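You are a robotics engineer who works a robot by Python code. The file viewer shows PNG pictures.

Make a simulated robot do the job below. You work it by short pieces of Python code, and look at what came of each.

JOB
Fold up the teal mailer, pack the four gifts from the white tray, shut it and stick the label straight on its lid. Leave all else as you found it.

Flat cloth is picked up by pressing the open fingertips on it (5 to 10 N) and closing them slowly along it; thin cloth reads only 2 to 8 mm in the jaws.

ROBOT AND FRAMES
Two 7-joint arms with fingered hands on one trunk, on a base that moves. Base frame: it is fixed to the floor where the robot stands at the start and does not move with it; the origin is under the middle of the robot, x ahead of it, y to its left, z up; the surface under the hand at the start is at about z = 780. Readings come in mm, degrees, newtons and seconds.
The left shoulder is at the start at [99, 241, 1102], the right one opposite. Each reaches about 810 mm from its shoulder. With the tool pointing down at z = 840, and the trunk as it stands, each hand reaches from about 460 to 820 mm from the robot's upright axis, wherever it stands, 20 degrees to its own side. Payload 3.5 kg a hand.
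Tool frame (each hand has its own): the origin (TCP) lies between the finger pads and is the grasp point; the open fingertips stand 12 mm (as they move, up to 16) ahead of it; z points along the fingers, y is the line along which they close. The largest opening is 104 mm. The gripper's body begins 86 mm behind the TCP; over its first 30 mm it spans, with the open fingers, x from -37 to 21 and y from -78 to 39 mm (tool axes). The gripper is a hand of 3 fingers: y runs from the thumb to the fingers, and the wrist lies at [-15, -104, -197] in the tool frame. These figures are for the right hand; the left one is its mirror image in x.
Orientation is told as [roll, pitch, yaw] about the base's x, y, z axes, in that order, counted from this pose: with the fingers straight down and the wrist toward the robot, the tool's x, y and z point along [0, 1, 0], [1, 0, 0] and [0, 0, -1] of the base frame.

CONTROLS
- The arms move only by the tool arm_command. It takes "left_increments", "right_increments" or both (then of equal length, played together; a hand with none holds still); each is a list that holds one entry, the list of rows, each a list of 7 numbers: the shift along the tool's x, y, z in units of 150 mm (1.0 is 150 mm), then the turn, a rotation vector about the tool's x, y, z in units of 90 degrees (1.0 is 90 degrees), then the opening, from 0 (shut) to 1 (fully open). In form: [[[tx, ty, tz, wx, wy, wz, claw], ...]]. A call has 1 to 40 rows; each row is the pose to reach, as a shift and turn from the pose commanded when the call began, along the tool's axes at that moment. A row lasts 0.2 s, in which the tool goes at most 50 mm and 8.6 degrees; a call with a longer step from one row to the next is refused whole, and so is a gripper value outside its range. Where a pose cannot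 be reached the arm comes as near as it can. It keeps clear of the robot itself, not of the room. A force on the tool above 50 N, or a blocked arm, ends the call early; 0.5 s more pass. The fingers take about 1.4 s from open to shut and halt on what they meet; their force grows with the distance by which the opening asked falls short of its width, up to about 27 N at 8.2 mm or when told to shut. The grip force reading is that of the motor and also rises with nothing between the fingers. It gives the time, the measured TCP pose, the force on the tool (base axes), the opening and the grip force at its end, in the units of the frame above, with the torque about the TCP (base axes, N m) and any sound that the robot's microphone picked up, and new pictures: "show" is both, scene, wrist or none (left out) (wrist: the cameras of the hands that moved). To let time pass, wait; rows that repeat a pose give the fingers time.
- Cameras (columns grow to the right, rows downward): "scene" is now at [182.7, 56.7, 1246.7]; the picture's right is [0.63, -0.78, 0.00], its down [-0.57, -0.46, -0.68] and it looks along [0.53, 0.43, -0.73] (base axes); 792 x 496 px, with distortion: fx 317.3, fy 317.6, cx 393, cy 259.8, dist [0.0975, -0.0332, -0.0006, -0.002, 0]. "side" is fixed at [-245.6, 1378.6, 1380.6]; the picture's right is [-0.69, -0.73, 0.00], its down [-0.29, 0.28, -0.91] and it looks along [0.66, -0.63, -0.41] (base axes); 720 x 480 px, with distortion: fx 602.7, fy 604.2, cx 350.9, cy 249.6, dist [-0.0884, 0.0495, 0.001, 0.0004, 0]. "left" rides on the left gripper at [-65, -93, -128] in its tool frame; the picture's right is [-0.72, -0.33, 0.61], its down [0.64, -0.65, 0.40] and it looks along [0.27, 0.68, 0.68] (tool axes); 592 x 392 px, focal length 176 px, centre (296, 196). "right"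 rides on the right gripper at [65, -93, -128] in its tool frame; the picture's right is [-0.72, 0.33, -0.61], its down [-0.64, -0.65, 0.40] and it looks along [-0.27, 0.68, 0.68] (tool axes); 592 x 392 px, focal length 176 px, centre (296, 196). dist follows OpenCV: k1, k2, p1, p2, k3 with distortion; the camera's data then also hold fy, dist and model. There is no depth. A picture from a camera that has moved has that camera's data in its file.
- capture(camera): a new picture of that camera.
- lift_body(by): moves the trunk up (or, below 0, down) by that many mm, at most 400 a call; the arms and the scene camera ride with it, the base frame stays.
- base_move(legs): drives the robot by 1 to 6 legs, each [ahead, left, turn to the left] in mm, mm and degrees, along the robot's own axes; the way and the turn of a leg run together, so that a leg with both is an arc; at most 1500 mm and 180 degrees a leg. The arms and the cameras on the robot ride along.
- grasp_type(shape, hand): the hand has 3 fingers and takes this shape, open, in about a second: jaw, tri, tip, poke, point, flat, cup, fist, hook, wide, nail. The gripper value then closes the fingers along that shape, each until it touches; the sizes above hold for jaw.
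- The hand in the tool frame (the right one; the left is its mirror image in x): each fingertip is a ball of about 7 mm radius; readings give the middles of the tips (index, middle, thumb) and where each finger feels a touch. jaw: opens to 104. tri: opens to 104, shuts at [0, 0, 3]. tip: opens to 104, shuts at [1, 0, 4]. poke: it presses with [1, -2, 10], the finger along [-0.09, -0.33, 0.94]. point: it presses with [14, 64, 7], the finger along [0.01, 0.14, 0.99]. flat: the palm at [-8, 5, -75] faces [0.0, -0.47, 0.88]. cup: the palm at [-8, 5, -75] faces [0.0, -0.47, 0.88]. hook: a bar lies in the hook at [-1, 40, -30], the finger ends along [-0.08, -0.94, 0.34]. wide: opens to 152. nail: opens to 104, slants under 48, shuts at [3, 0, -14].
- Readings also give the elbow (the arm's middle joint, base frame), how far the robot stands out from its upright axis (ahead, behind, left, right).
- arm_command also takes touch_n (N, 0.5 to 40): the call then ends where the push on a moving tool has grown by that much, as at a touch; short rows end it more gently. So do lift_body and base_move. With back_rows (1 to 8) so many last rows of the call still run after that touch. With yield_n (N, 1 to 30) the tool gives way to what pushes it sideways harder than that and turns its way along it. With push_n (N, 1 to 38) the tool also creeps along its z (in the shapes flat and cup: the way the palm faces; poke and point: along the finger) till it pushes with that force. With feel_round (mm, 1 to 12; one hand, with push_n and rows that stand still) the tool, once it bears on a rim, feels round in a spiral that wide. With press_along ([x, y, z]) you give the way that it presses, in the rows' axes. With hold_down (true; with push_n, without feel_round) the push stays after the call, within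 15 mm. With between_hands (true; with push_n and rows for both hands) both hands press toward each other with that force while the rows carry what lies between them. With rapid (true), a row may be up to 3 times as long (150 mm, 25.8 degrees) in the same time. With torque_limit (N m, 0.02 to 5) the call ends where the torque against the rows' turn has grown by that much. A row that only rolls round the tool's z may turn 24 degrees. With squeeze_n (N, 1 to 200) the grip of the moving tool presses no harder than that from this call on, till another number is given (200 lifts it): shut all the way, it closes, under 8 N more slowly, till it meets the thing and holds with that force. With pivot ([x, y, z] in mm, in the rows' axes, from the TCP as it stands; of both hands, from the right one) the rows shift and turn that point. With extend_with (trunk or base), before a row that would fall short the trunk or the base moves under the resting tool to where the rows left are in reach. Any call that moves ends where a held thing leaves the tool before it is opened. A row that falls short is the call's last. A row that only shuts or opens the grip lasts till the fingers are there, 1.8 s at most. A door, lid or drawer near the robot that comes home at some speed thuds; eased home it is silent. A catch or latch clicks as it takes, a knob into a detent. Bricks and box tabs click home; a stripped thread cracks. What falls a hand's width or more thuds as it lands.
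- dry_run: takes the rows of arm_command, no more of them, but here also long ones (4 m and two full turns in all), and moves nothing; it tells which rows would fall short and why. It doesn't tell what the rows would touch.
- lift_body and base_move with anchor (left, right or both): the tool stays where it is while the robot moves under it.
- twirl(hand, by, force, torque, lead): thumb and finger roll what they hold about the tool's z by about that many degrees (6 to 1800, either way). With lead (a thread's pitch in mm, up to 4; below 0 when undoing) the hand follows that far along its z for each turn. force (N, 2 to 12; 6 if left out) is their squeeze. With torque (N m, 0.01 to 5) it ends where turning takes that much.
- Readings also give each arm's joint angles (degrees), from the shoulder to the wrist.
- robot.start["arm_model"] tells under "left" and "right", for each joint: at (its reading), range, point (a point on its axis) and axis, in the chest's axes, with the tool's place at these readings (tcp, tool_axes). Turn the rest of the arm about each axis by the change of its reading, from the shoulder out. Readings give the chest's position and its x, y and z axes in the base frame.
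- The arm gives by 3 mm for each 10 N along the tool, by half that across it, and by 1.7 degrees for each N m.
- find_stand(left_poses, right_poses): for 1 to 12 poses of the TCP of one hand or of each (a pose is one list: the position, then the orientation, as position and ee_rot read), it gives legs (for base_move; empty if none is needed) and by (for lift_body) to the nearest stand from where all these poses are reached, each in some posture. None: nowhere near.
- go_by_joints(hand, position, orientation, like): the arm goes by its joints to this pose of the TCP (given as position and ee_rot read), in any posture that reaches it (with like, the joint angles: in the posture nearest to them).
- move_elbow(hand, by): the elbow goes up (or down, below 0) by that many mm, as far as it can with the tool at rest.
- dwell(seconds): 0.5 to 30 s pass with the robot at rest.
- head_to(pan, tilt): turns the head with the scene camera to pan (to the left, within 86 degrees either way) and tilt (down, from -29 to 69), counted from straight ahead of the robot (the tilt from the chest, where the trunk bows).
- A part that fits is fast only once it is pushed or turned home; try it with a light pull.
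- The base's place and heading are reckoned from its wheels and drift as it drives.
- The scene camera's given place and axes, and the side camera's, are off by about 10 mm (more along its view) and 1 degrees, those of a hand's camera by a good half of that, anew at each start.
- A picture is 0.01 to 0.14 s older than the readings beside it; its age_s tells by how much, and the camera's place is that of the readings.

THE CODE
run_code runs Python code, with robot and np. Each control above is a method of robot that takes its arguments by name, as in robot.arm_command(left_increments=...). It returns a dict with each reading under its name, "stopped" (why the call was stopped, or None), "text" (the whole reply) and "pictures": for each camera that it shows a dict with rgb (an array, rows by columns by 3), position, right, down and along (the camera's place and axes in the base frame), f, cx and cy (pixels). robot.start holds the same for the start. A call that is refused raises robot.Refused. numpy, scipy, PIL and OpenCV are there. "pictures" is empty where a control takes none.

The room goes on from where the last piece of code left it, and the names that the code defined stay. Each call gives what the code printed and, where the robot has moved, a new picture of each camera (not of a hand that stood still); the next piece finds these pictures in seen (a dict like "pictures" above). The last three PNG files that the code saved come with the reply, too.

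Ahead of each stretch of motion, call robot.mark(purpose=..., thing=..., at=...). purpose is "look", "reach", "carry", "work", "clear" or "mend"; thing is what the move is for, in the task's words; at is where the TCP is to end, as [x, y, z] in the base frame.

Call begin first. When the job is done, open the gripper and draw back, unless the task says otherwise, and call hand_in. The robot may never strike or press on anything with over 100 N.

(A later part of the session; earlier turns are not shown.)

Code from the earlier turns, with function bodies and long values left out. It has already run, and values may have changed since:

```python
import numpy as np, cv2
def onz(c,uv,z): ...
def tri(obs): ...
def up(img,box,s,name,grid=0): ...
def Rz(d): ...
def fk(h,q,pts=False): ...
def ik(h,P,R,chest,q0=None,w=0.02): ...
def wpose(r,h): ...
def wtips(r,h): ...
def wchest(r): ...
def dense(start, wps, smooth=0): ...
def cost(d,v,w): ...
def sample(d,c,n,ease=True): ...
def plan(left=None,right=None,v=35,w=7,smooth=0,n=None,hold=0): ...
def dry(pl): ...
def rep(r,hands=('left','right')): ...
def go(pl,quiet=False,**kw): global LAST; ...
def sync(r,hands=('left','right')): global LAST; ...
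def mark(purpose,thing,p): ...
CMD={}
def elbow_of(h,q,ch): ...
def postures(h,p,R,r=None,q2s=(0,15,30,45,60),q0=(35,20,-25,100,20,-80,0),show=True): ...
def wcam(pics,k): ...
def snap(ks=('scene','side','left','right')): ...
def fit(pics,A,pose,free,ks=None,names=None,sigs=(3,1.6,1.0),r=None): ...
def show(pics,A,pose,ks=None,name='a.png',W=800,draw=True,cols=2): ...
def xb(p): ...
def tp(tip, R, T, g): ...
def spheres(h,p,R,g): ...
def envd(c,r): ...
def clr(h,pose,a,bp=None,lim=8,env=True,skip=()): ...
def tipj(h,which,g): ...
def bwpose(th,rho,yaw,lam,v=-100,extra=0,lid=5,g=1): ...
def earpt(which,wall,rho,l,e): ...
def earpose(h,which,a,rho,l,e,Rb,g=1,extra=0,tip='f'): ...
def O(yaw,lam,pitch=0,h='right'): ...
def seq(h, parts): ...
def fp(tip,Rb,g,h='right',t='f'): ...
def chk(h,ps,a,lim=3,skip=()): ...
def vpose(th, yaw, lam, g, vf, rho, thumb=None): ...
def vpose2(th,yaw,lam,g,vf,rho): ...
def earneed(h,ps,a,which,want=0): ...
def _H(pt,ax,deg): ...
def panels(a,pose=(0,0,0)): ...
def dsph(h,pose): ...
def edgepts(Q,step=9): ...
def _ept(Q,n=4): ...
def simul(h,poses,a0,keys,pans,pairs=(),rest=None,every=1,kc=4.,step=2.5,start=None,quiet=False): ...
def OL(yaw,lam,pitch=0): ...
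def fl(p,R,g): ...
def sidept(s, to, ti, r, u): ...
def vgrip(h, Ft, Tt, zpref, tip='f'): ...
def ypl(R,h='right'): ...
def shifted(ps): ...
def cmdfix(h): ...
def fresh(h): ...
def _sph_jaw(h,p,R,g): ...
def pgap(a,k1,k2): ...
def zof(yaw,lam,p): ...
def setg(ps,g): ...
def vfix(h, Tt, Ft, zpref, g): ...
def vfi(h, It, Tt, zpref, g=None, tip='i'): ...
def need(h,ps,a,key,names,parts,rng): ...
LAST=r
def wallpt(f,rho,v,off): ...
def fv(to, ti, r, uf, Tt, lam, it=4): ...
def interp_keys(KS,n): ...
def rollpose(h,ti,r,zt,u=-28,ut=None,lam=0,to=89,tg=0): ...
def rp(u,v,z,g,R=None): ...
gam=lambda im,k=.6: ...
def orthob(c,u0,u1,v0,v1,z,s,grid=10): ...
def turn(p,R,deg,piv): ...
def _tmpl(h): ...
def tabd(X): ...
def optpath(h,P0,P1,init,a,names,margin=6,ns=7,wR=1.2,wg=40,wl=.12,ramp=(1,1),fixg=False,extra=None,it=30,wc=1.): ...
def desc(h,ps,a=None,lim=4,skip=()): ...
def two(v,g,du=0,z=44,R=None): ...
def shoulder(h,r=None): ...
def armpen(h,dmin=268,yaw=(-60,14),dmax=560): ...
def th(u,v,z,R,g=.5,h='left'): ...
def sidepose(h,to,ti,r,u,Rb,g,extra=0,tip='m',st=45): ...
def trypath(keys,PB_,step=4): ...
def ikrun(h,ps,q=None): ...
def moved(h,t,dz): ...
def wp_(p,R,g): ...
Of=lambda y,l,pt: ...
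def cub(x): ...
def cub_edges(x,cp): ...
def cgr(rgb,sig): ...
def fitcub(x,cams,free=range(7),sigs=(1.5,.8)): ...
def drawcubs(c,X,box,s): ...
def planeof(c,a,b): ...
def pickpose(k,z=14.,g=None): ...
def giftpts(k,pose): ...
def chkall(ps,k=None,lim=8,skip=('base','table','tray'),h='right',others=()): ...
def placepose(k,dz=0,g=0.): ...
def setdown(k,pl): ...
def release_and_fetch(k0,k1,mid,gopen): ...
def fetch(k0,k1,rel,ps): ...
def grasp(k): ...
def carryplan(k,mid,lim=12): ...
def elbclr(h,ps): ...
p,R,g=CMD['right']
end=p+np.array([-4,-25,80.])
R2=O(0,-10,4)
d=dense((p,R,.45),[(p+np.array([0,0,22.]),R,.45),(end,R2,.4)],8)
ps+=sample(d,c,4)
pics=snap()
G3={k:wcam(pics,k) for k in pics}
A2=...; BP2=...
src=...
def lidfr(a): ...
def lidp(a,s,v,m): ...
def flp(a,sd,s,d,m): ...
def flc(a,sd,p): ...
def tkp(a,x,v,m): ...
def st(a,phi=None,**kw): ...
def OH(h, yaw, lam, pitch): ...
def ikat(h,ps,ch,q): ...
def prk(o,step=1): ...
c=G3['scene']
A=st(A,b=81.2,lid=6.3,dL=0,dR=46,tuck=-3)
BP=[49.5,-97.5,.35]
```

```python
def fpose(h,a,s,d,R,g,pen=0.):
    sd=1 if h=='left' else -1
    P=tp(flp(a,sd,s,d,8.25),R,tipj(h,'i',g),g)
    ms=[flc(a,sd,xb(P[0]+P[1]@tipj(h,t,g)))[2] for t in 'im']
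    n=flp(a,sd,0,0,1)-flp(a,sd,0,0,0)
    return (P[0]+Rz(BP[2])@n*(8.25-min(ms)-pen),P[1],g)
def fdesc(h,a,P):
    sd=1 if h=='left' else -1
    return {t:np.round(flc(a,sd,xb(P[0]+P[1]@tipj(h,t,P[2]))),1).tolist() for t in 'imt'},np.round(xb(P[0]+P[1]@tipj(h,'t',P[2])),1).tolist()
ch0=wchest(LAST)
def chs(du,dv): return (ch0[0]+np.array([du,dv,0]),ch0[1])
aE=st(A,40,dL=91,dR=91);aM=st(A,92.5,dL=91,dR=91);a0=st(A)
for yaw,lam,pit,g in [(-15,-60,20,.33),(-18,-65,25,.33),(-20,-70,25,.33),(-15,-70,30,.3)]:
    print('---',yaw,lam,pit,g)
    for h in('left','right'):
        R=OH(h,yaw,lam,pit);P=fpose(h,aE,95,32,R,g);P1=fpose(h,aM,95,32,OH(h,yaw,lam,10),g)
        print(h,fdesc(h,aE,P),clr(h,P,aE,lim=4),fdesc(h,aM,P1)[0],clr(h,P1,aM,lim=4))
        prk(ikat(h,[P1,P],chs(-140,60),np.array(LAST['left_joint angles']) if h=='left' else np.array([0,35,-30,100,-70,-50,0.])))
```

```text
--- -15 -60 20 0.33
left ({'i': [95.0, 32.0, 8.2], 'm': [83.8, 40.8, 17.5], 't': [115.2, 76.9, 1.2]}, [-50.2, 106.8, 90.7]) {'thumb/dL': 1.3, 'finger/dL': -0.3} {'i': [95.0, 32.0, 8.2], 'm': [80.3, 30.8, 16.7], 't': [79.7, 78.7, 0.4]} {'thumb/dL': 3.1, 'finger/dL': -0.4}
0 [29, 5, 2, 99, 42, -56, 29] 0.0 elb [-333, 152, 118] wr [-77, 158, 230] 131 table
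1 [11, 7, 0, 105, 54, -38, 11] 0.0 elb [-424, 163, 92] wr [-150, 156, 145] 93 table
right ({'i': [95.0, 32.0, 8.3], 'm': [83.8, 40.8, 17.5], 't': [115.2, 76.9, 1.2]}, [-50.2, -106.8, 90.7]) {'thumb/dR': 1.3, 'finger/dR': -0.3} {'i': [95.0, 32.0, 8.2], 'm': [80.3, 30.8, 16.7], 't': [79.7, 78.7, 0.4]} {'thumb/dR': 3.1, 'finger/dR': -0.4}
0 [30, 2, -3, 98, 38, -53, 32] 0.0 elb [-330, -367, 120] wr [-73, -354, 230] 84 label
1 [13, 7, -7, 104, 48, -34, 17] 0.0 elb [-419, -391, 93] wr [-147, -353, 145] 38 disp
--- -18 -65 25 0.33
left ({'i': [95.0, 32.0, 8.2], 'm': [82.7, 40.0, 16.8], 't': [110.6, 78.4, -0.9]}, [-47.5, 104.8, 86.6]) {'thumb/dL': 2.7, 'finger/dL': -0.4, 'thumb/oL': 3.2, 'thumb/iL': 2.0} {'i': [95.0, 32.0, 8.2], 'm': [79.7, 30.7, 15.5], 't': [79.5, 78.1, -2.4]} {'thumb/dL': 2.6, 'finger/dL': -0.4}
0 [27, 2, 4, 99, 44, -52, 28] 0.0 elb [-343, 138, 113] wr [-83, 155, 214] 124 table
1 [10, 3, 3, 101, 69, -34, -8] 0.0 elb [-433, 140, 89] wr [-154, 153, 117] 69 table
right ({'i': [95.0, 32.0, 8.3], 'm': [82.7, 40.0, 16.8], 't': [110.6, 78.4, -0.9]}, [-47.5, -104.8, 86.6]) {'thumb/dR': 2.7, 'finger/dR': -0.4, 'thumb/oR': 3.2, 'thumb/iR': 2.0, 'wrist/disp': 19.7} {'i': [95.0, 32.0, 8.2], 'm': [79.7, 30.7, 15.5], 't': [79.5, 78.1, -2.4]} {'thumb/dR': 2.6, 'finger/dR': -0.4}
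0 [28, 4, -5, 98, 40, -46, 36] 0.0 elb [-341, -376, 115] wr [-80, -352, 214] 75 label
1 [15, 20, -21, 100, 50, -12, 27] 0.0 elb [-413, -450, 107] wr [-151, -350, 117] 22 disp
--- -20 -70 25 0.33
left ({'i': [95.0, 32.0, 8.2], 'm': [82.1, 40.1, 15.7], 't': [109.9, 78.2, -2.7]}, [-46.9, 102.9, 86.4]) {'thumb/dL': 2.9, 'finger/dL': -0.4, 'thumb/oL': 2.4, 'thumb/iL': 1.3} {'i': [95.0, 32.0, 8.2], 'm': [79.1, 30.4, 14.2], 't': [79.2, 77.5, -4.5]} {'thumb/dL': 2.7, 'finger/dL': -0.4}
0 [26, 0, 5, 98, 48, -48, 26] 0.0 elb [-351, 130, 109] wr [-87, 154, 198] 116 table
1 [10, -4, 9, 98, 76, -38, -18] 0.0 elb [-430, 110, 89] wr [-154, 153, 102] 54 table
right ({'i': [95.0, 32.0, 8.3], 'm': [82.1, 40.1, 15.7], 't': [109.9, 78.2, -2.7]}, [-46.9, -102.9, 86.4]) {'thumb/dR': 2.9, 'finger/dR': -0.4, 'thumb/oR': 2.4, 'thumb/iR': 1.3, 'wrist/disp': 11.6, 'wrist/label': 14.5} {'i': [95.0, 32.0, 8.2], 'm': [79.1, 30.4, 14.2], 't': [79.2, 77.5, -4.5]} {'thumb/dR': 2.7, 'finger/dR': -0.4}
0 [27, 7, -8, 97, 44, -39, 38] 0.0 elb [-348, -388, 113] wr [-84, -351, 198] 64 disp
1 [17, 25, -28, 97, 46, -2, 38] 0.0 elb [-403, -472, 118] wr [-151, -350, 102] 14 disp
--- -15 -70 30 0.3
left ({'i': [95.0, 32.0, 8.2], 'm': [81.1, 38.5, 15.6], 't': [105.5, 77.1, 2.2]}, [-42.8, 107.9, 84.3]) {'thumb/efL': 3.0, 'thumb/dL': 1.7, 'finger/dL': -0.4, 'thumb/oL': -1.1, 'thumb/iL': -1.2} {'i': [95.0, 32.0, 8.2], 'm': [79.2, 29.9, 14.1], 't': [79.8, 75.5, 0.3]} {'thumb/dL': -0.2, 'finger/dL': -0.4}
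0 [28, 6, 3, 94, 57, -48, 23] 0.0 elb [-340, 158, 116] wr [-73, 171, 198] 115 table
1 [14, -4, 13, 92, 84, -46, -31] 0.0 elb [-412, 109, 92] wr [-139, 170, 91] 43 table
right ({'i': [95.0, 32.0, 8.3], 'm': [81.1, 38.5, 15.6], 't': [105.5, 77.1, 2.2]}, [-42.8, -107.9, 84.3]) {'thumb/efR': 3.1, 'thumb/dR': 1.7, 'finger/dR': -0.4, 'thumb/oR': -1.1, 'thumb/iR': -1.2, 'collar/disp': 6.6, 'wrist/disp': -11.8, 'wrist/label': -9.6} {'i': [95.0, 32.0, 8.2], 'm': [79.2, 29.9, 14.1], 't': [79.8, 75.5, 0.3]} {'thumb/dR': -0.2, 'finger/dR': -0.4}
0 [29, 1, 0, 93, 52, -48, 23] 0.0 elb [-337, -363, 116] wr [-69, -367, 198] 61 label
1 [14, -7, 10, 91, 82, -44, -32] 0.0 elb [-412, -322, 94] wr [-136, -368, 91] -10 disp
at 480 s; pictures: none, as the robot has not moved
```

```python
def tpose(a,x,v,R,g,pen=0.): return tp(tkp(a,x,v,8.75-pen),R,tipj('right','t',g),g)
aT=st(A,39,dL=88,dR=88,tuck=0)
TK=[tpose(st(aT,tuck=0),56,45,O(15,-15,30),.55),tpose(st(aT,tuck=45),51,45,O(15,-15,24),.55),tpose(st(aT,tuck=96),45,45,O(15,-15,15),.55),tpose(st(aT,21,tuck=96),45,45,O(15,-15,26),.55),
    tp(lidp(st(aT,0),110,55,8.3),O(15,-5,0),tipj('right','f',.7),.7)]
LB=[(np.array([-150,-447,74.]),O(13,0,88),.3),(np.array([-106,-437,74.]),O(13,0,88),0),(np.array([-150,-420,130.]),O(10,0,75),0),(np.array([22,-97,113.]),O(0,0,70),0)]
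LP=[(np.array([112,-97,90.]),OL(-35,-25,15),0),(np.array([20,-97,90.]),OL(-35,-25,15),0)]
for du,dv in((-140,60),(-140,20),(-110,40)):
    print('=====',du,dv);ch=chs(du,dv)
    R=OH('right',-17,-60,20);P=fpose('right',aE,95,32,R,.33)
    o=ikat('right',[P]+TK+LB,ch,np.array([13,7,-7,104,48,-34,17.]));prk(o)
    R=OH('left',-17,-60,20);P=fpose('left',aE,95,32,R,.33)
    o=ikat('left',[fpose('left',a0,95,44,OH('left',-17,-60,8),.33),P]+LP,ch,np.array(LAST['left_joint angles']));prk(o)
```

```text
===== -140 60
0 [12, 5, -6, 105, 44, -34, 18] 0.0 elb [-424, -377, 91] wr [-151, -346, 145] 43 disp
1 [37, -14, -30, 110, -3, -72, 19] 0.0 elb [-311, -272, 144] wr [-147, -157, 341] 170 table
2 [34, -13, -30, 109, -3, -74, 20] 0.0 elb [-323, -273, 136] wr [-147, -154, 318] 174 table
3 [38, -14, -27, 97, 1, -75, 19] 0.0 elb [-305, -269, 149] wr [-104, -147, 301] 166 table
4 [26, -9, -31, 101, -3, -56, 19] 0.0 elb [-359, -293, 114] wr [-144, -155, 228] 151 table
5 [37, -17, -31, 91, -7, -87, 19] 0.0 elb [-310, -253, 152] wr [-108, -111, 283] 168 table
6 [-18, 17, 10, 88, -1, 65, 25] 0.0 elb [-574, -446, 121] wr [-342, -507, -23] 154 table
7 [-11, 16, 8, 84, -2, 62, 24] 0.0 elb [-539, -443, 109] wr [-298, -497, -23] 110 table
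8 [-31, 16, 13, 118, -3, 34, 25] 0.0 elb [-631, -444, 151] wr [-362, -473, 80] 187 table
9 [8, -20, -25, 82, 36, 31, -58] 0.1 elb [-446, -241, 110] wr [-199, -112, 82] 47 table
0 [36, 9, 2, 88, 46, -54, 28] 0.0 elb [-302, 173, 139] wr [-39, 189, 233] 131 table
1 [10, 8, -2, 106, 50, -35, 15] 0.0 elb [-429, 165, 92] wr [-154, 149, 145] 94 table
2 [56, 2, -17, 55, 57, -61, -24] 0.0 elb [-224, 125, 206] wr [48, 66, 229] 163 table
3 [38, 6, -18, 89, 50, -68, -9] 0.0 elb [-295, 149, 140] wr [-43, 66, 229] 130 table
===== -140 20
0 [12, -2, -8, 104, 37, -34, 18] 0.0 elb [-424, -382, 90] wr [-151, -346, 145] 43 disp
1 [36, -20, -32, 104, -9, -70, 19] 0.0 elb [-317, -279, 154] wr [-147, -157, 341] 181 table
2 [34, -20, -32, 103, -8, -71, 20] 0.0 elb [-329, -280, 146] wr [-147, -154, 318] 183 table
3 [39, -20, -29, 91, -4, -72, 21] 0.0 elb [-306, -280, 161] wr [-104, -147, 301] 175 table
4 [27, -15, -34, 95, -9, -54, 22] 0.0 elb [-356, -305, 123] wr [-144, -155, 228] 155 table
5 [41, -20, -35, 84, -7, -85, 25] 0.0 elb [-300, -277, 166] wr [-108, -111, 283] 173 table
6 [-19, 13, 8, 92, -3, 63, 21] 0.0 elb [-580, -465, 118] wr [-342, -507, -23] 154 table
7 [-12, 12, 5, 88, -4, 59, 21] 0.0 elb [-545, -462, 105] wr [-298, -497, -23] 110 table
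8 [-31, 12, 8, 121, -5, 32, 21] 0.0 elb [-634, -460, 145] wr [-362, -473, 80] 187 table
9 [23, -9, -50, 75, -106, -52, 103] 0.1 elb [-378, -326, 109] wr [-199, -112, 82] 47 table
0 [37, 15, 3, 86, 53, -53, 26] 0.0 elb [-304, 163, 145] wr [-39, 189, 233] 135 table
1 [10, 12, 2, 105, 59, -36, 10] 0.0 elb [-430, 148, 95] wr [-154, 149, 145] 95 table
2 [56, 6, -16, 57, 61, -64, -26] 0.0 elb [-227, 109, 203] wr [48, 66, 229] 161 table
3 [37, 11, -16, 90, 55, -69, -11] 0.0 elb [-299, 137, 141] wr [-43, 66, 229] 131 table
===== -110 40
0 [6, 1, -7, 111, 40, -35, 19] 0.0 elb [-423, -378, 87] wr [-151, -346, 145] 43 disp
1 [31, -19, -32, 114, -9, -74, 17] 0.0 elb [-310, -263, 139] wr [-147, -157, 341] 166 table
2 [28, -18, -33, 112, -9, -75, 17] 0.0 elb [-323, -266, 131] wr [-147, -154, 318] 171 table
3 [32, -20, -28, 101, -6, -77, 17] 0.0 elb [-304, -262, 143] wr [-104, -147, 301] 161 table
4 [20, -13, -33, 104, -9, -56, 18] 0.0 elb [-358, -292, 110] wr [-144, -155, 228] 149 table
5 [33, -20, -34, 95, -11, -89, 20] 0.0 elb [-302, -258, 145] wr [-108, -111, 283] 160 table
6 [-23, 13, 11, 92, -3, 67, 24] 0.0 elb [-570, -450, 128] wr [-342, -507, -23] 154 table
7 [-16, 13, 9, 89, -4, 62, 23] 0.0 elb [-537, -448, 113] wr [-298, -497, -23] 110 table
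8 [-36, 12, 12, 122, -5, 37, 24] 0.0 elb [-627, -443, 164] wr [-362, -473, 80] 187 table
9 [4, -20, -30, 84, 38, 34, -63] 0.1 elb [-436, -259, 110] wr [-199, -112, 82] 47 table
0 [31, 12, 4, 95, 49, -56, 30] 0.0 elb [-298, 171, 128] wr [-39, 189, 233] 123 table
1 [4, 10, 1, 112, 54, -35, 14] 0.0 elb [-429, 161, 92] wr [-154, 149, 145] 94 table
2 [49, 7, -19, 69, 58, -64, -18] 0.0 elb [-219, 132, 179] wr [48, 66, 229] 140 table
3 [33, 12, -19, 98, 52, -69, -6] 0.0 elb [-289, 157, 129] wr [-43, 66, 229] 122 table
at 480 s; pictures: none, as the robot has not moved
```

```python
pR=wpose(LAST,'right')[0]+np.array([-140,75,0])
mark('reach','mailer lid',pR)
r=robot.base_move(legs=[[-140,75,0]]);sync(r);rep(r)
print(wchest(r),r['robot x, y, heading'])
pics=snap();G4={k:wcam(pics,k) for k in pics}
for ks in (['scene'],['left'],['right'],['scene','left','right']):
    A2,BP2=fit(pics,A,BP,['u','v','yaw'],ks=ks,names=['front','back','lid','tuck','dL','dR','oL','oR'])
show(pics,A2,BP2,ks=['scene','left','right'])
```

```text
t 481.6 stopped: None | 
  left p [-143.5  196.5  173.5] err [0. 0. 0.] 0.0 F [-0.  -0.4  0.2] M [-0.   -0.01  0.  ] w 73.8 0.1 
     tips [[-101.0, 185.9, 186.1], [-97.2, 197.8, 175.2], [-186.2, 198.3, 160.1]] q [-16, 41, 32, 127, 94, -58, 6] elb [-527.  353.  182.]
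  right p [-93.9 -44.9 118.3] err [0. 0. 0.] 0.0 F [-0.4 -0.6 -0.3] M [-0.   -0.03 -0.01] w 42.3 0.0 
     tips [[-65.3, -38.3, 117.8], [-65.7, -55.1, 113.5], [-122.2, -44.5, 113.3]] q [63, 10, -75, 115, 17, -100, 86] elb [-215. -360.  219.]
(array([-481.06783409,  -96.01131546,  392.7       ]), array([[ 0.98767236,  0.00485731,  0.15626867],
       [-0.00477002,  1.00003045, -0.00077612],
       [-0.1563    ,  0.        ,  0.9877    ]])) [55.9, 225.8, 5.8]
fit {'f': 86.9, 'efL': 90.0, 'dR': 46.0, 'b': 81.2, 'lid': 6.3, 'efR': 91.0, 'ebR': 91.0, 'ebL': 90.0, 'dL': 0.0, 'oR': 90.0, 'iR': 180.0, 'oL': 90.0, 'iL': 180.0, 'tuck': -3.0} [50.52, -96.46, 0.32] 168
fit {'f': 86.9, 'efL': 90.0, 'dR': 46.0, 'b': 81.2, 'lid': 6.3, 'efR': 91.0, 'ebR': 91.0, 'ebL': 90.0, 'dL': 0.0, 'oR': 90.0, 'iR': 180.0, 'oL': 90.0, 'iL': 180.0, 'tuck': -3.0} [46.5, -95.85, 0.57] 330
fit {'f': 86.9, 'efL': 90.0, 'dR': 46.0, 'b': 81.2, 'lid': 6.3, 'efR': 91.0, 'ebR': 91.0, 'ebL': 90.0, 'dL': 0.0, 'oR': 90.0, 'iR': 180.0, 'oL': 90.0, 'iL': 180.0, 'tuck': -3.0} [50.59, -95.21, 0.07] 144
fit {'f': 86.9, 'efL': 90.0, 'dR': 46.0, 'b': 81.2, 'lid': 6.3, 'efR': 91.0, 'ebR': 91.0, 'ebL': 90.0, 'dL': 0.0, 'oR': 90.0, 'iR': 180.0, 'oL': 90.0, 'iL': 180.0, 'tuck': -3.0} [49.77, -95.54, -0.27] 632
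at 482 s; pictures: scene, right, left, side, a.png
```

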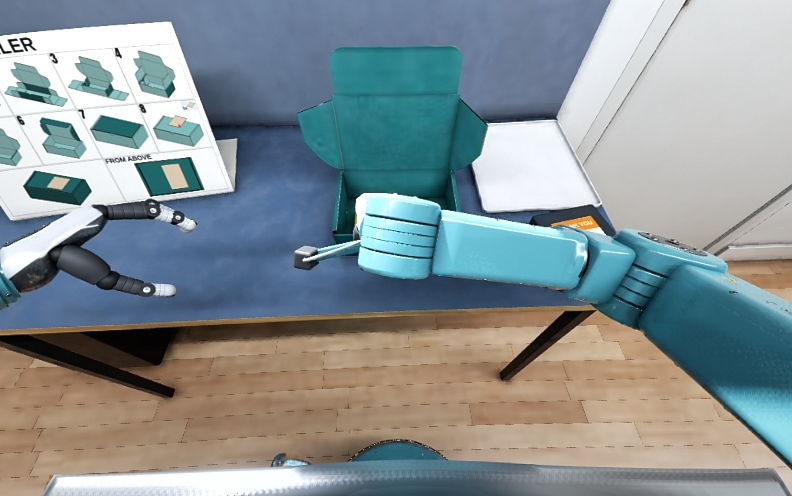

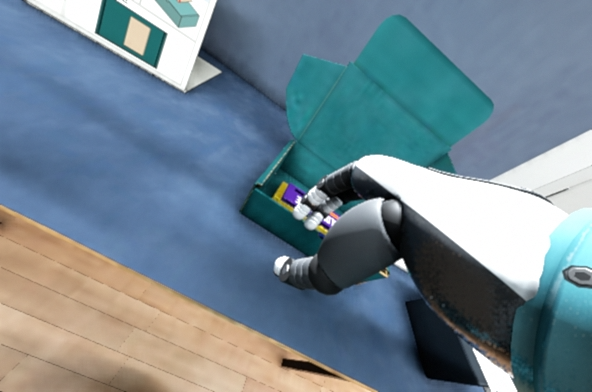

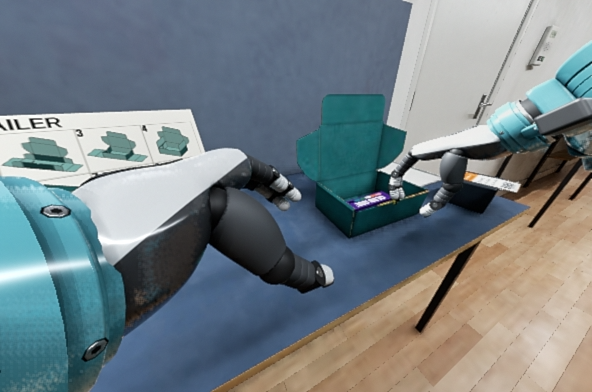

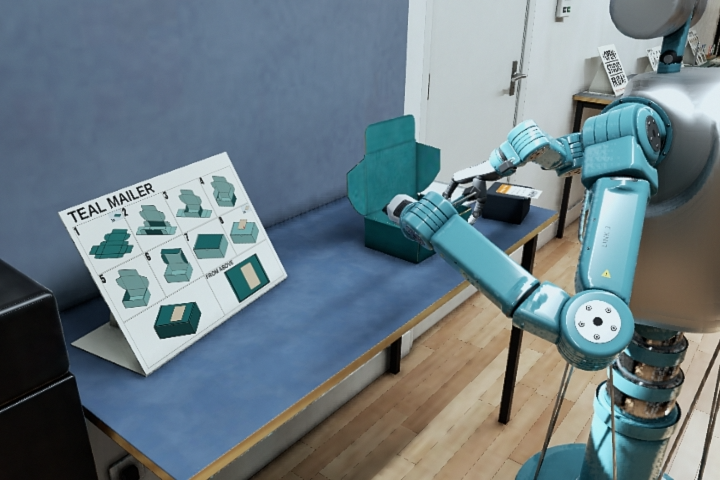

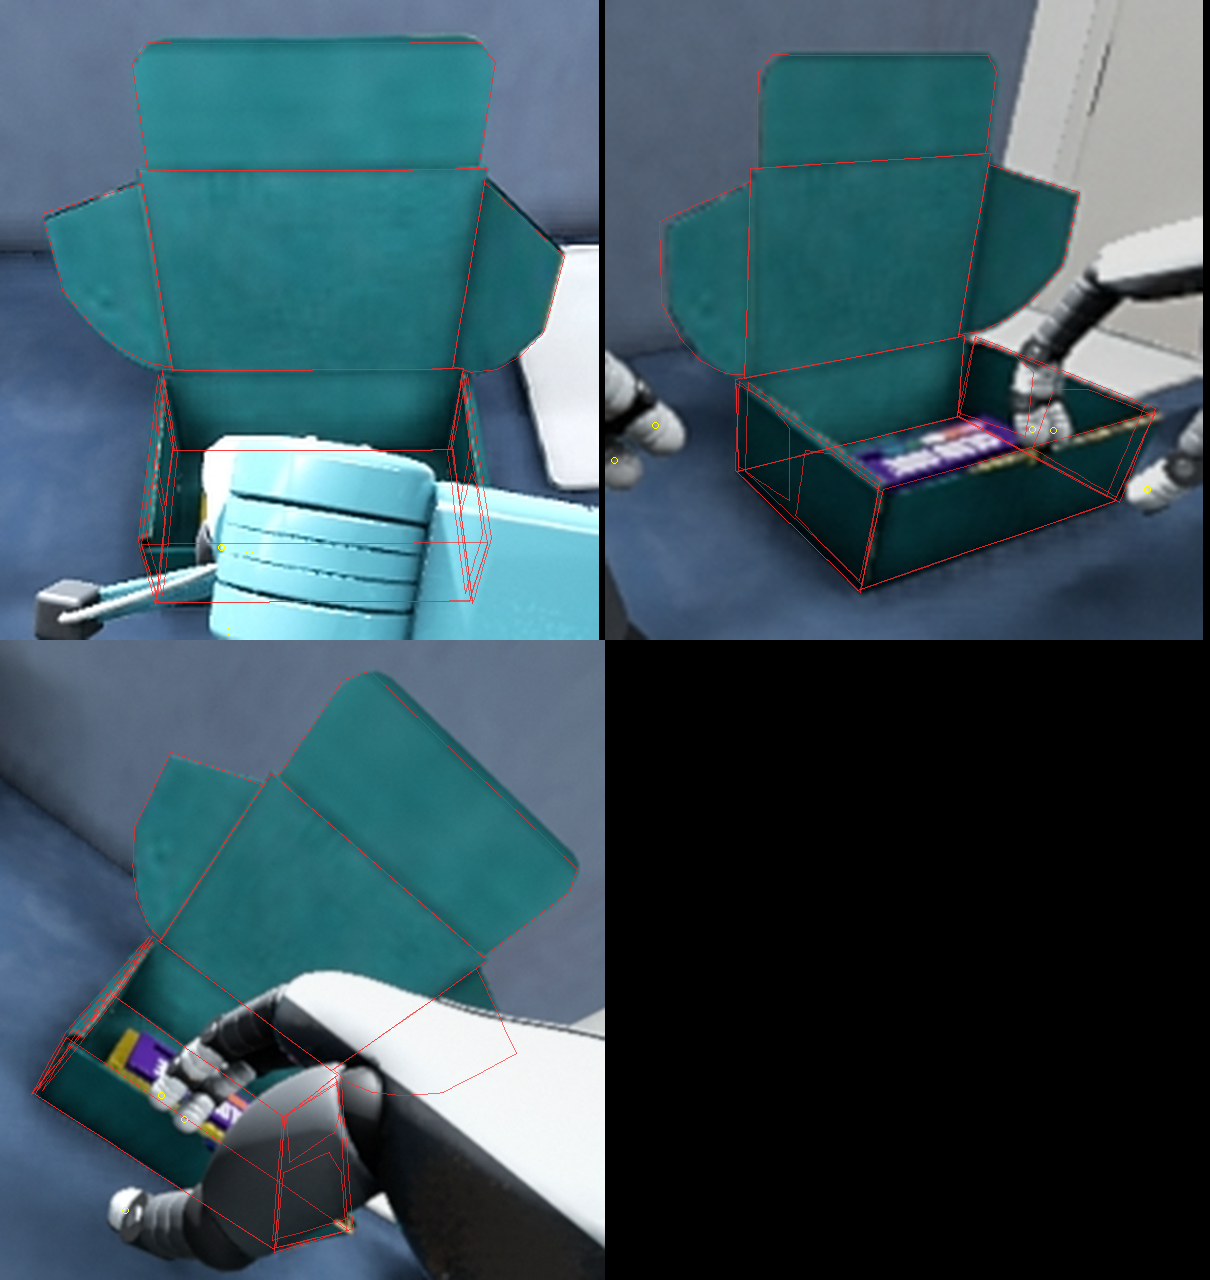

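```python
BP=[49.5,-96,.2]
print(tri([(G4['scene'],(171,22)),(G4['side'],(227,152))]),tri([(G4['scene'],(235,191)),(G4['side'],(287,277))]))
gF=.34
def RF(h,pit): return OH(h,-17,-60,pit)
L1=fpose('left',A,95,95,RF('left',8),.45,pen=-10);L2=fpose('left',A,95,45,RF('left',8),gF,pen=-6)
R2=fpose('right',A,95,38,RF('right',8),gF,pen=-7);R1=(R2[0]+np.array([-6,-45,6]),R2[1],.45)
wl=[(np.array([30,150,178.]),OH('left',-12,-56,10),.55),L1,L2]
wr=[(np.array([-75,-150,150.]),O(-4,-25,8),.42),(np.array([10,-300,180.]),O(-14,-52,8),.45),R1,R2]
pl=plan(left=wl,right=wr,v=38,w=7,smooth=22)
for h in pl:
    print(h)
    for i,p in enumerate(pl[h]): print(i,np.round(p[0]),round(p[2],2),clr(h,p,A,lim=14),[int(x) for x in max([s[0]+np.array([0,s[1],0]) for s in spheres(h,*p) if s[0][0]>100] or [np.zeros(3)],key=lambda c:c[1])] if h=='left' else '')
    prk(ikat(h,pl[h],wchest(LAST),np.array(LAST[h+'_joint angles'])),3)
dry(pl);
```

```text
(array([287.08423567, 294.60045417, 262.92233067]), [array([0.1, 0.2]), array([-0., -0.])]) (array([146.82877289, 265.11682002,   0.67167134]), [array([0. , 0.1]), array([-0.,  0.])])
left
0 [-128.  192.  174.] 0.7 {} [0, 0, 0]
1 [-99. 185. 175.] 0.68 {} [0, 0, 0]
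2 [-70. 177. 175.] 0.65 {} [0, 0, 0]
3 [-41. 169. 176.] 0.62 {} [0, 0, 0]
4 [-12. 161. 177.] 0.59 {} [0, 0, 0]
5 [ 17. 153. 177.] 0.56 {} [0, 0, 0]
6 [ 46. 142. 175.] 0.53 {} [0, 0, 0]
7 [ 73. 130. 171.] 0.51 {} [101, 193, 191]
8 [ 99. 117. 167.] 0.48 {} [103, 211, 208]
9 [122.  98. 163.] 0.45 {} [107, 196, 204]
10 [129.  70. 163.] 0.37 {'finger/dL': 5.8} [115, 168, 204]
11 [130.  55. 163.] 0.34 {'finger/dL': 2.0, 'fingerbase/dL': 5.3} [115, 154, 204]
0 [-13, 42, 29, 125, 92, -57, 8] 0.0 elb [-517, 356, 181] wr [-252, 352, 269] 234 table
3 [6, 41, 12, 117, 78, -52, 24] 0.0 elb [-443, 347, 165] wr [-181, 321, 261] 203 table
6 [23, 33, 0, 104, 65, -51, 33] 0.0 elb [-369, 308, 151] wr [-109, 284, 252] 167 table
9 [36, 22, -7, 88, 55, -46, 35] 0.0 elb [-308, 255, 152] wr [-41, 234, 233] 140 table
11 [37, 17, -10, 88, 48, -45, 39] 0.0 elb [-297, 228, 148] wr [-33, 191, 233] 135 table
right
0 [-91. -63. 124.] 0.4 {} 
1 [-85. -97. 134.] 0.41 {} 
2 [ -78. -132.  144.] 0.42 {} 
3 [ -66. -165.  153.] 0.42 {} 
4 [ -49. -196.  159.] 0.43 {} 
5 [ -31. -228.  166.] 0.44 {} 
6 [ -13. -259.  172.] 0.44 {} 
7 [   8. -288.  177.] 0.45 {} 
8 [  43. -294.  176.] 0.45 {} 
9 [  77. -285.  172.] 0.45 {} 
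10 [  98. -256.  167.] 0.38 {'thumb/dR': 12.4} 
11 [ 100. -239.  164.] 0.34 {'finger/dR': 6.9} 
0 [62, 14, -74, 119, 17, -98, 86] 0.0 elb [-218, -386, 217] wr [-211, -120, 304] 123 label
3 [55, 41, -61, 133, 21, -77, 89] 0.0 elb [-280, -517, 229] wr [-202, -259, 304] 174 label
6 [47, 61, -51, 125, 32, -42, 92] 0.0 elb [-348, -590, 270] wr [-163, -381, 285] 167 label
9 [52, 55, -54, 101, 43, -20, 86] 0.0 elb [-320, -570, 260] wr [-83, -421, 246] 122 disp
11 [52, 45, -52, 96, 36, -24, 88] 0.0 elb [-294, -533, 232] wr [-62, -376, 235] 110 disp
DRY 12 rows: every row is in reach
left fingertips at the last pose, as now bent (base frame): [[749.0, 458.0, 953.0], [749.0, 467.0, 938.0], [668.0, 427.0, 936.0]]
right fingertips at the last pose, as now bent (base frame): [[735.0, 153.0, 953.0], [736.0, 144.0, 938.0], [680.0, 160.0, 940.0]]
at 482 s; pictures: scene, side
```

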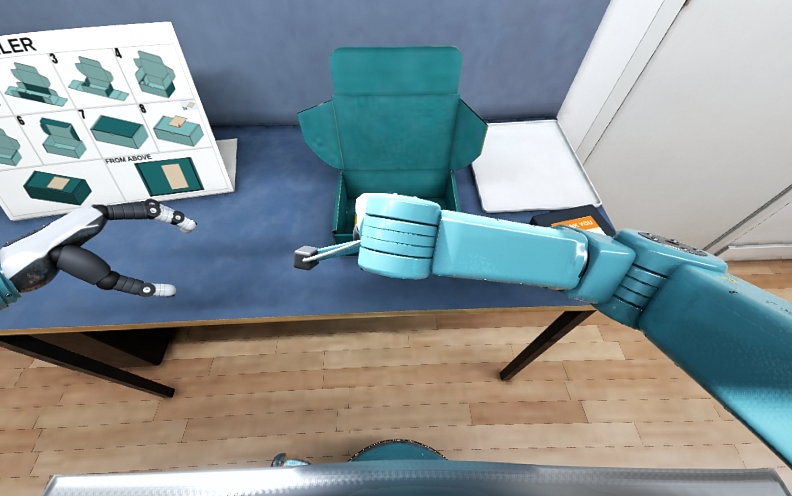

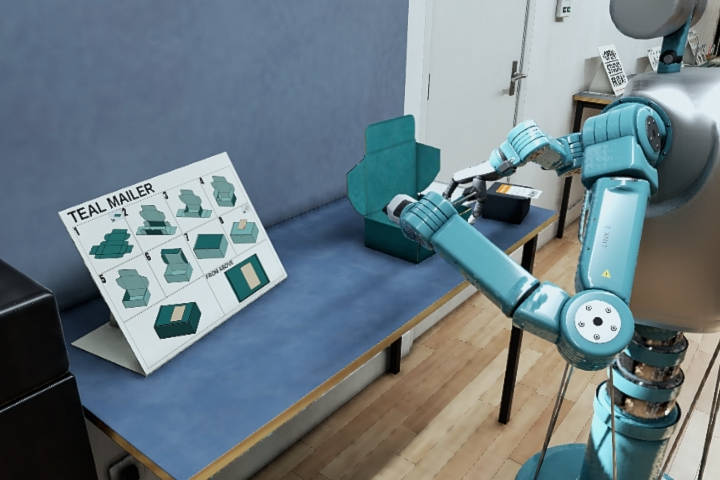

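```python
ch=wchest(LAST)
Pw=(np.array([15,-295,182.]),O(-12,-55,8),.4)
qs=postures('right',Pw[0],Pw[1],q2s=(10,20,30),q0=(20,15,-10,105,45,-45,30))
q1=qs[1];q0=np.array(LAST['right_joint angles'])
for t in np.linspace(0,1,9):
    q=q0*(1-t)+q1*t;P,R=fk('right',q);P=ch[0]+ch[1]@P;R=ch[1]@R
    print(round(t,2),np.round(P),clr('right',(P,R,.4),A,lim=30),np.round(elbow_of('right',q,ch)))
aE=st(A,42,dL=91,dR=91)
prk(ikat('right',[Pw,R1,R2,fpose('right',aM,95,33,RF('right',8),gF),fpose('right',st(aM,65),95,33,RF('right',14),gF),fpose('right',aE,95,33,RF('right',20),gF)],ch,q1))
prk(ikat('right',[R2,fpose('right',aM,95,33,RF('right',8),gF),fpose('right',st(aM,65),95,33,RF('right',14),gF),fpose('right',aE,95,33,RF('right',20),gF)],ch,np.array([52, 45, -52, 96, 36, -24, 88.])))
```

```text
[ 23  10  12 114  49 -73  28] err 0.0 elbow [-363. -395.  110.]
[ 22  20   5 114  53 -65  36] err 0.0 elbow [-373. -443.  120.]
[ 21  30  -2 114  55 -56  43] err 0.0 elbow [-380. -487.  140.]
0.0 [-93. -46. 119.] {} [-213. -362.  220.]
0.12 [-88. -44. 129.] {} [-227. -370.  202.]
0.25 [-76. -50. 140.] {} [-243. -379.  185.]
0.38 [-61. -66. 152.] {} [-261. -389.  170.]
0.5 [-42. -92. 162.] {} [-280. -399.  156.]
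0.62 [ -23. -128.  170.] {} [-301. -410.  144.]
0.75 [  -5. -175.  175.] {} [-324. -421.  134.]
0.88 [   8. -231.  179.] {} [-348. -432.  126.]
1.0 [  15. -295.  182.] {} [-373. -443.  120.]
0 [22, 20, 5, 114, 53, -65, 36] 0.0 elb [-373, -443, 120] wr [-135, -437, 267] 124 label
1 [31, 14, 2, 96, 50, -56, 32] 0.0 elb [-325, -411, 130] wr [-68, -421, 241] 84 label
2 [32, 9, -2, 96, 43, -54, 34] 0.0 elb [-320, -383, 126] wr [-62, -376, 235] 79 label
3 [29, 5, -3, 101, 37, -55, 38] 0.0 elb [-332, -364, 118] wr [-78, -347, 235] 89 disp
4 [18, 7, -4, 108, 39, -46, 32] 0.0 elb [-386, -371, 98] wr [-125, -345, 196] 78 label
5 [11, 10, -8, 106, 45, -32, 23] 0.0 elb [-423, -388, 94] wr [-152, -344, 147] 45 disp
0 [52, 45, -52, 96, 36, -24, 88] 0.0 elb [-294, -533, 232] wr [-62, -376, 235] 110 disp
1 [48, 41, -49, 101, 28, -29, 92] 0.0 elb [-298, -519, 213] wr [-78, -347, 235] 108 label
2 [33, 40, -41, 108, 14, -26, 93] 0.0 elb [-345, -518, 177] wr [-125, -345, 196] 78 disp
3 [22, 36, -35, 106, 3, -17, 90] 0.0 elb [-384, -500, 147] wr [-152, -344, 147] 45 disp
at 482 s; pictures: none, as the robot has not moved
```

```python
RL0=OH('left',-8,-60,8)
L1=fpose('left',A,95,92,RL0,.45,pen=-13);L2=fpose('left',A,95,46,RL0,gF,pen=-8)
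wl=[(np.array([30,148,178.]),OH('left',-5,-55,10),.55),L1,L2]
pl=plan(left=wl,right=wr,v=38,w=7,smooth=18)
print([clr('left',p,A,lim=14) for p in pl['left'][-3:]],[clr('right',p,A,lim=14) for p in pl['right'][-3:]])
mark('reach','dust flaps of the lid',L2[0])
r=go(pl)
pics=snap();G5={k:wcam(pics,k) for k in pics}
NM=['front','back','lid','tuck','dL','dR','oL','oR']
for ks in (['scene'],['left'],['right']):
    fit(pics,A,BP,['u','v','yaw'],ks=ks,names=NM)
A2,BP2=fit(pics,A,BP,['u','v','yaw','b','lid','dL','dR','tuck'],ks=['scene','left','right'],names=NM)
show(pics,A2,BP2,ks=['scene','left','right'])
```

```text
[{}, {'finger/dL': 9.5}, {'finger/dL': 7.8, 'fingerbase/dL': 11.4}] [{}, {'thumb/dR': 12.4}, {'finger/dR': 6.9}]
t 484.5 stopped: None | left joints allow a turn about the tool's z of: [60.0, -110.0] / right joints allow a turn about the tool's z of: [140.0, -100.0]
  left p [130.6  59.3 164.2] err [-1.4 -0.5  1.3] 0.3 F [-0.9  1.  -0.4] M [-0.02  0.02  0.03] w 35.4 0.0 
     tips [[153.4, 58.1, 171.6], [156.1, 65.5, 155.8], [108.7, 54.3, 159.5]] q [44, 23, -16, 79, 68, -46, 26] elb [-279.  257.  174.]
  right p [  99.7 -239.4  166.4] err [-0.3 -0.5  2. ] 0.1 F [-0.4  0.4  0.9] M [ 0.01 -0.    0.  ] w 36.5 0.1 
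     tips [[125.6, -239.8, 173.2], [125.5, -249.3, 159.4], [77.5, -229.0, 162.2]] q [51, 44, -51, 96, 38, -24, 86] elb [-294. -531.  229.]
fit {'f': 86.9, 'efL': 90.0, 'dR': 46.0, 'b': 81.2, 'lid': 6.3, 'efR': 91.0, 'ebR': 91.0, 'ebL': 90.0, 'dL': 0.0, 'oR': 90.0, 'iR': 180.0, 'oL': 90.0, 'iL': 180.0, 'tuck': -3.0} [48.63, -95.65, 1.05] 271
fit {'f': 86.9, 'efL': 90.0, 'dR': 46.0, 'b': 81.2, 'lid': 6.3, 'efR': 91.0, 'ebR': 91.0, 'ebL': 90.0, 'dL': 0.0, 'oR': 90.0, 'iR': 180.0, 'oL': 90.0, 'iL': 180.0, 'tuck': -3.0} [46.37, -94.13, 0.38] 212
fit {'f': 86.9, 'efL': 90.0, 'dR': 46.0, 'b': 81.2, 'lid': 6.3, 'efR': 91.0, 'ebR': 91.0, 'ebL': 90.0, 'dL': 0.0, 'oR': 90.0, 'iR': 180.0, 'oL': 90.0, 'iL': 180.0, 'tuck': -3.0} [47.84, -101.04, 0.76] 153
fit {'f': 86.9, 'efL': 90.0, 'dR': 46.0, 'b': 82.6, 'lid': 4.0, 'efR': 91.0, 'ebR': 91.0, 'ebL': 90.0, 'dL': 1.4, 'oR': 90.0, 'iR': 180.0, 'oL': 90.0, 'iL': 180.0, 'tuck': 0.7} [49.08, -96.52, 0.08] 630
at 484 s; pictures: scene, right, left, side, a.png
```

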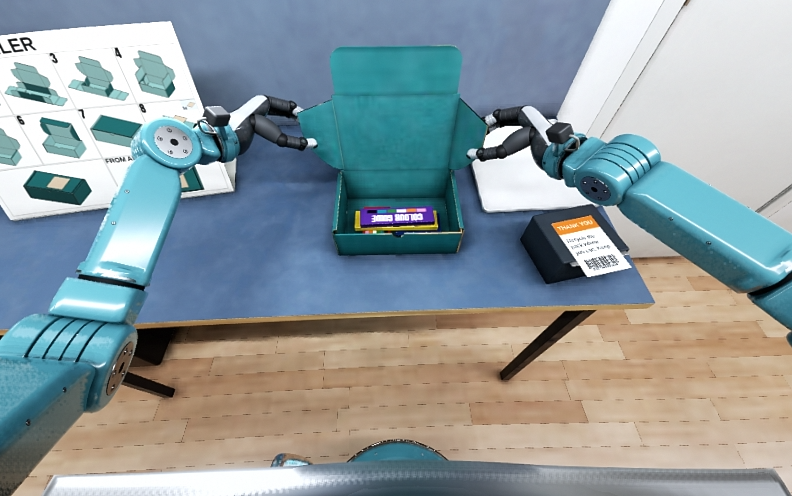

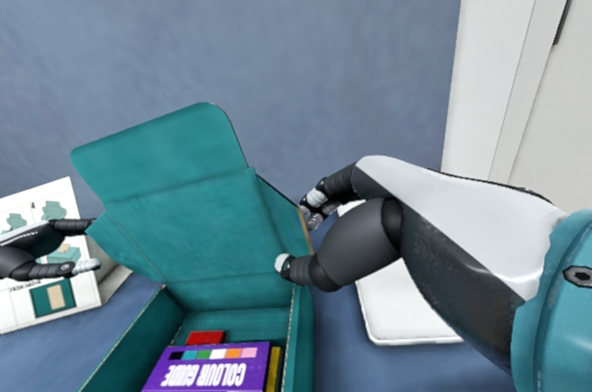

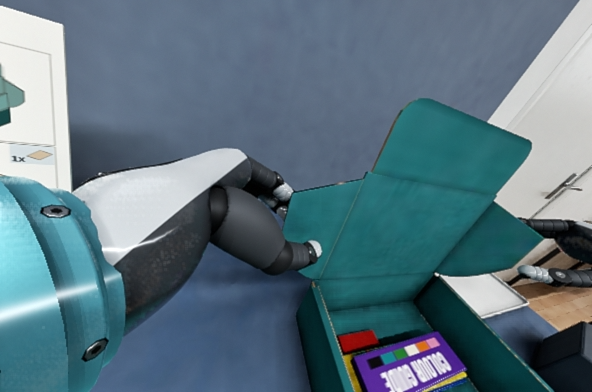

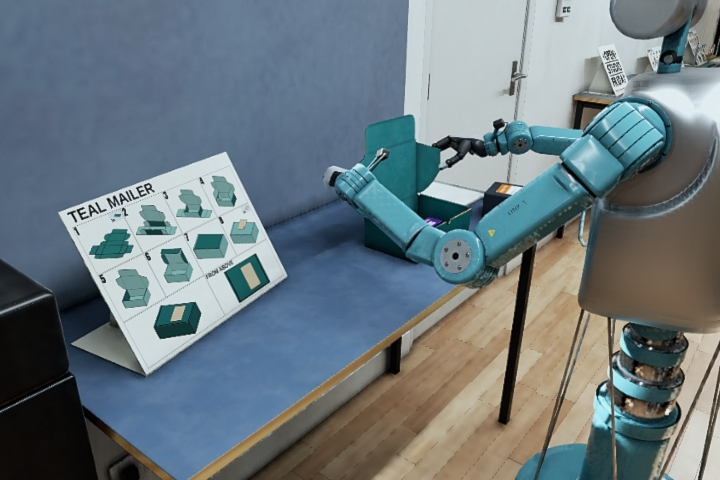

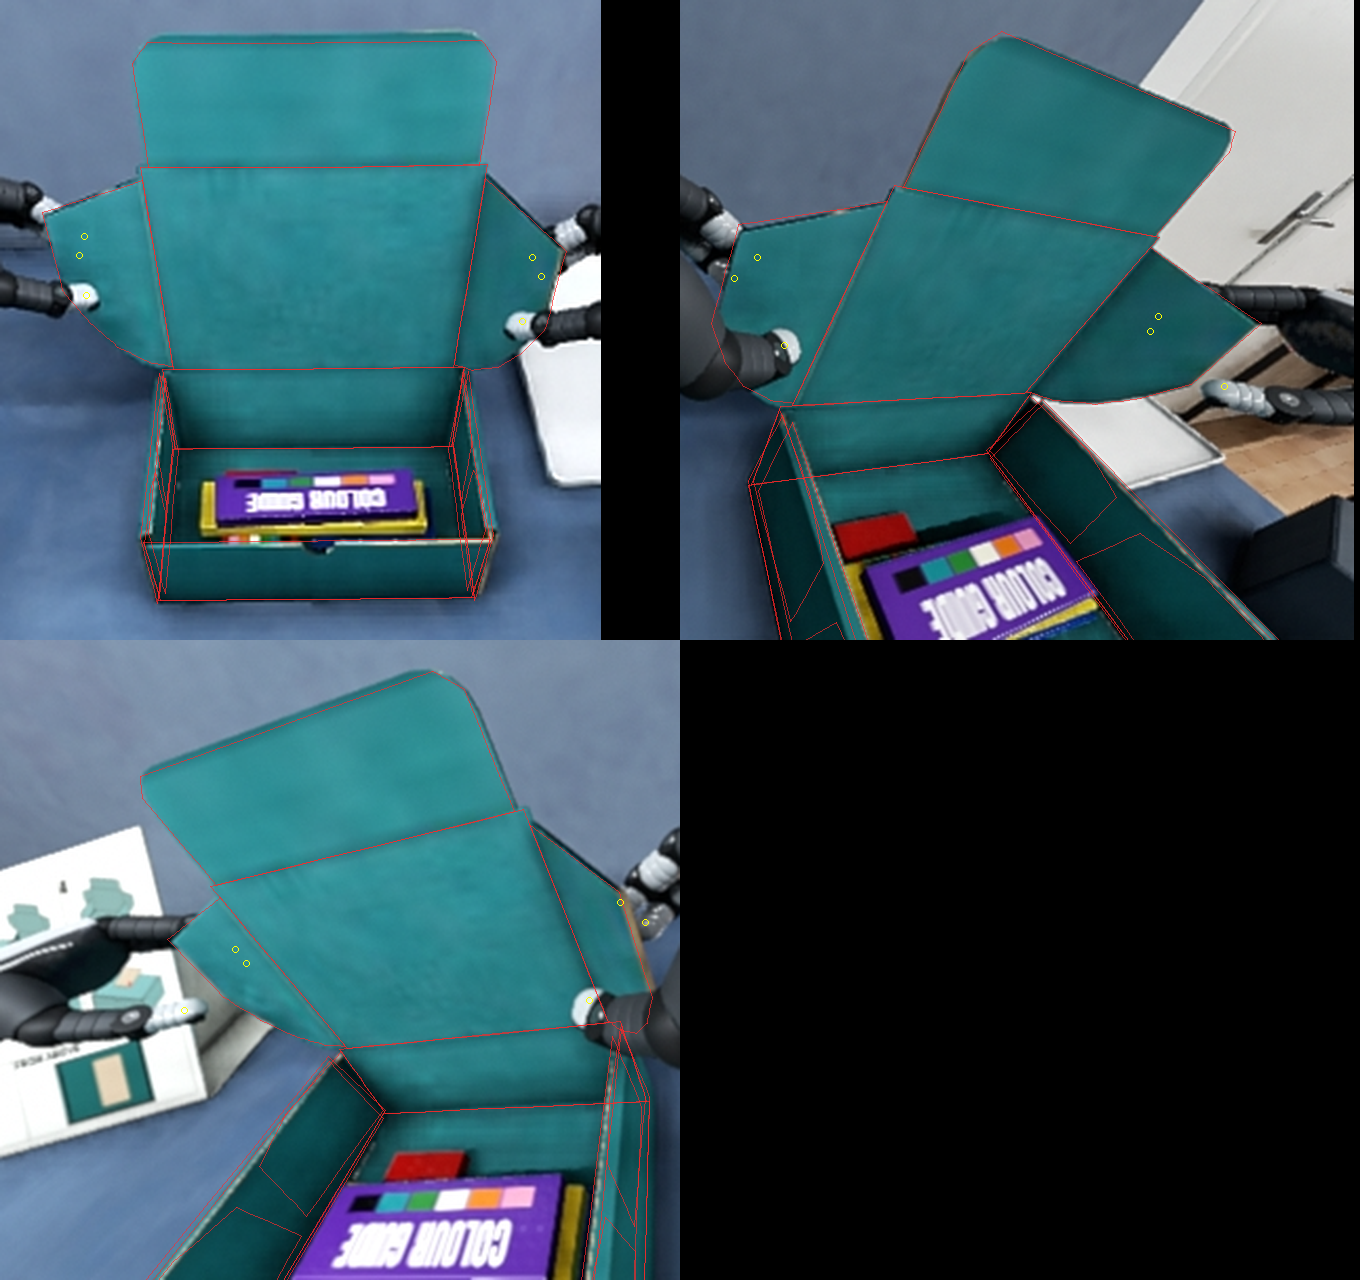

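```python
BP=[49.0,-96.5,.25];A=st(A,b=81.8);A=st(A,93,dL=1,dR=46,tuck=0)
SCH=np.array([(1,44.5,45,38,-8,0),(12,49.5,43.7,37.6,-9,.1),(24,57,42,36.8,-11,.3),(36,64.5,40.3,36,-13,.5),(48,71.5,38.6,35.2,-15,.7),(60,77,37,34.5,-17,.9),(71,82,35.6,34,-17,1.1),(81,87,34.4,33.5,-17,1.3),(89,91,33.5,33.2,-17,1.5),(93,93,33,33,-17,1.5)])
pl={'left':[],'right':[]};AS=[]
for tl,tr,dl,dr,yw,pen in SCH:
    a=st(A,93.5,dL=tl,dR=tr);AS.append(a)
    pl['left'].append(fpose('left',a,95,dl,OH('left',yw,-60,8),gF,pen));pl['right'].append(fpose('right',a,95,dr,RF('right',8),gF,pen))
for h in pl:
    for a,p in zip(AS,pl[h]): print(h,np.round(xb(p[0]),1),clr(h,p,a,lim=7),fdesc(h,a,p)[0]['t'])
mark('work','dust flaps of the lid',pl['left'][-1][0])
r=go(pl)
pics=snap()
A2,BP2=fit(pics,AS[-1],BP,['u','v','yaw','b','lid','dL','dR'],ks=['scene','left','right'],names=NM)
for h in pl: print(h,[np.round(flc(A2,1 if h=='left' else -1,xb(t)),1).tolist() for t in wtips(r,h)])
show(pics,A2,BP2,ks=['scene','left','right'])
```

```text
left [ 75.2 154.7 163.2] {'finger/dL': -0.1, 'fingerbase/dL': 5.0} [80.3, 42.8, -40.4]
left [ 66.6 153.6 163.7] {'finger/dL': -0.0} [80.3, 50.0, -40.1]
left [ 57.8 149.9 164.3] {'finger/dL': -0.3} [80.3, 56.5, -38.5]
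left [ 50.2 144.6 164.7] {'finger/dL': -0.6} [80.4, 62.7, -35.5]
left [ 44.  138.  165.1] {'finger/dL': -0.8} [80.4, 68.1, -31.2]
left [ 39.3 130.5 165.4] {'finger/dL': -1.1} [80.4, 72.8, -25.7]
left [ 36.3 124.  165.6] {'finger/dL': -1.4} [80.4, 77.0, -18.4]
left [ 34.8 117.9 165.7] {'finger/dL': -1.6} [80.4, 79.6, -11.1]
left [ 34.3 113.  165.7] {'thumb/dL': 5.9, 'finger/dL': -1.9} [80.4, 80.8, -4.8]
left [ 34.4 110.7 165.7] {'thumb/dL': 5.4, 'finger/dL': -1.9} [80.4, 81.0, -1.5]
right [  46.9 -138.6  164.9] {'finger/dR': -0.1} [80.4, 63.6, -33.1]
right [  44.4 -136.3  165.1] {'finger/dR': -0.2} [80.4, 66.7, -30.8]
right [  41.1 -132.4  165.3] {'finger/dR': -0.5} [80.4, 70.8, -26.9]
right [  38.5 -128.2  165.4] {'finger/dR': -0.7} [80.4, 74.2, -22.4]
right [  36.7 -124.   165.6] {'finger/dR': -1.0} [80.4, 76.8, -17.7]
right [  35.7 -120.6  165.6] {'finger/dR': -1.2} [80.4, 78.4, -13.8]
right [  35.  -117.5  165.7] {'finger/dR': -1.4} [80.4, 79.5, -10.1]
right [  34.6 -114.4  165.7] {'thumb/dR': 6.0, 'finger/dR': -1.6} [80.4, 80.4, -6.2]
right [  34.4 -111.8  165.7] {'thumb/dR': 5.5, 'finger/dR': -1.9} [80.4, 80.9, -3.1]
right [  34.4 -110.7  165.7] {'thumb/dR': 5.4, 'finger/dR': -1.9} [80.4, 81.0, -1.5]
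t 487.0 stopped: None | left joints allow a turn about the tool's z of: [20.0, -170.0] / right joints allow a turn about the tool's z of: [160.0, -120.0]
  left p [ 83.3  14.4 167.2] err [0.4 0.1 1.5] 0.2 F [0.1 2.9 2.4] M [-0.01 -0.01  0.02] w 36.0 0.0 {'left_touch': [[-8.1, 26.8, -56.0], [12.4, 26.7, -74.1], None]}
     tips [[108.8, 14.8, 172.9], [107.5, 24.5, 158.8], [60.6, 4.7, 162.7]] q [31, 17, -14, 102, 37, -47, 53] elb [-327.  227.  130.]
  right p [  84.2 -207.3  168. ] err [ 0.4 -0.2  2.3] 0.1 F [ 0.7 -1.5 -0.3] M [ 0.02 -0.01 -0.03] w 35.3 0.0 {'right_touch': [[8.3, 20.1, 7.3], None, None]}
     tips [[109.8, -206.7, 174.0], [108.4, -216.9, 160.4], [60.7, -197.4, 163.8]] q [47, 40, -47, 101, 30, -30, 90] elb [-298. -515.  211.]
fit {'f': 86.9, 'efL': 90.0, 'dR': 91.3, 'b': 87.5, 'lid': 1.3, 'efR': 91.0, 'ebR': 91.0, 'ebL': 90.0, 'dL': 88.5, 'oR': 90.0, 'iR': 180.0, 'oL': 90.0, 'iL': 180.0, 'tuck': 0.0} [27.8, -92.79, 7.87] 543
left [[96.0, 21.1, 3.5], [81.9, 22.3, 13.1], [84.8, 68.9, -7.7]]
right [[97.1, 21.0, 4.0], [83.5, 21.9, 14.2], [85.9, 70.0, -4.4]]
at 487 s; pictures: scene, right, left, side, a.png
```

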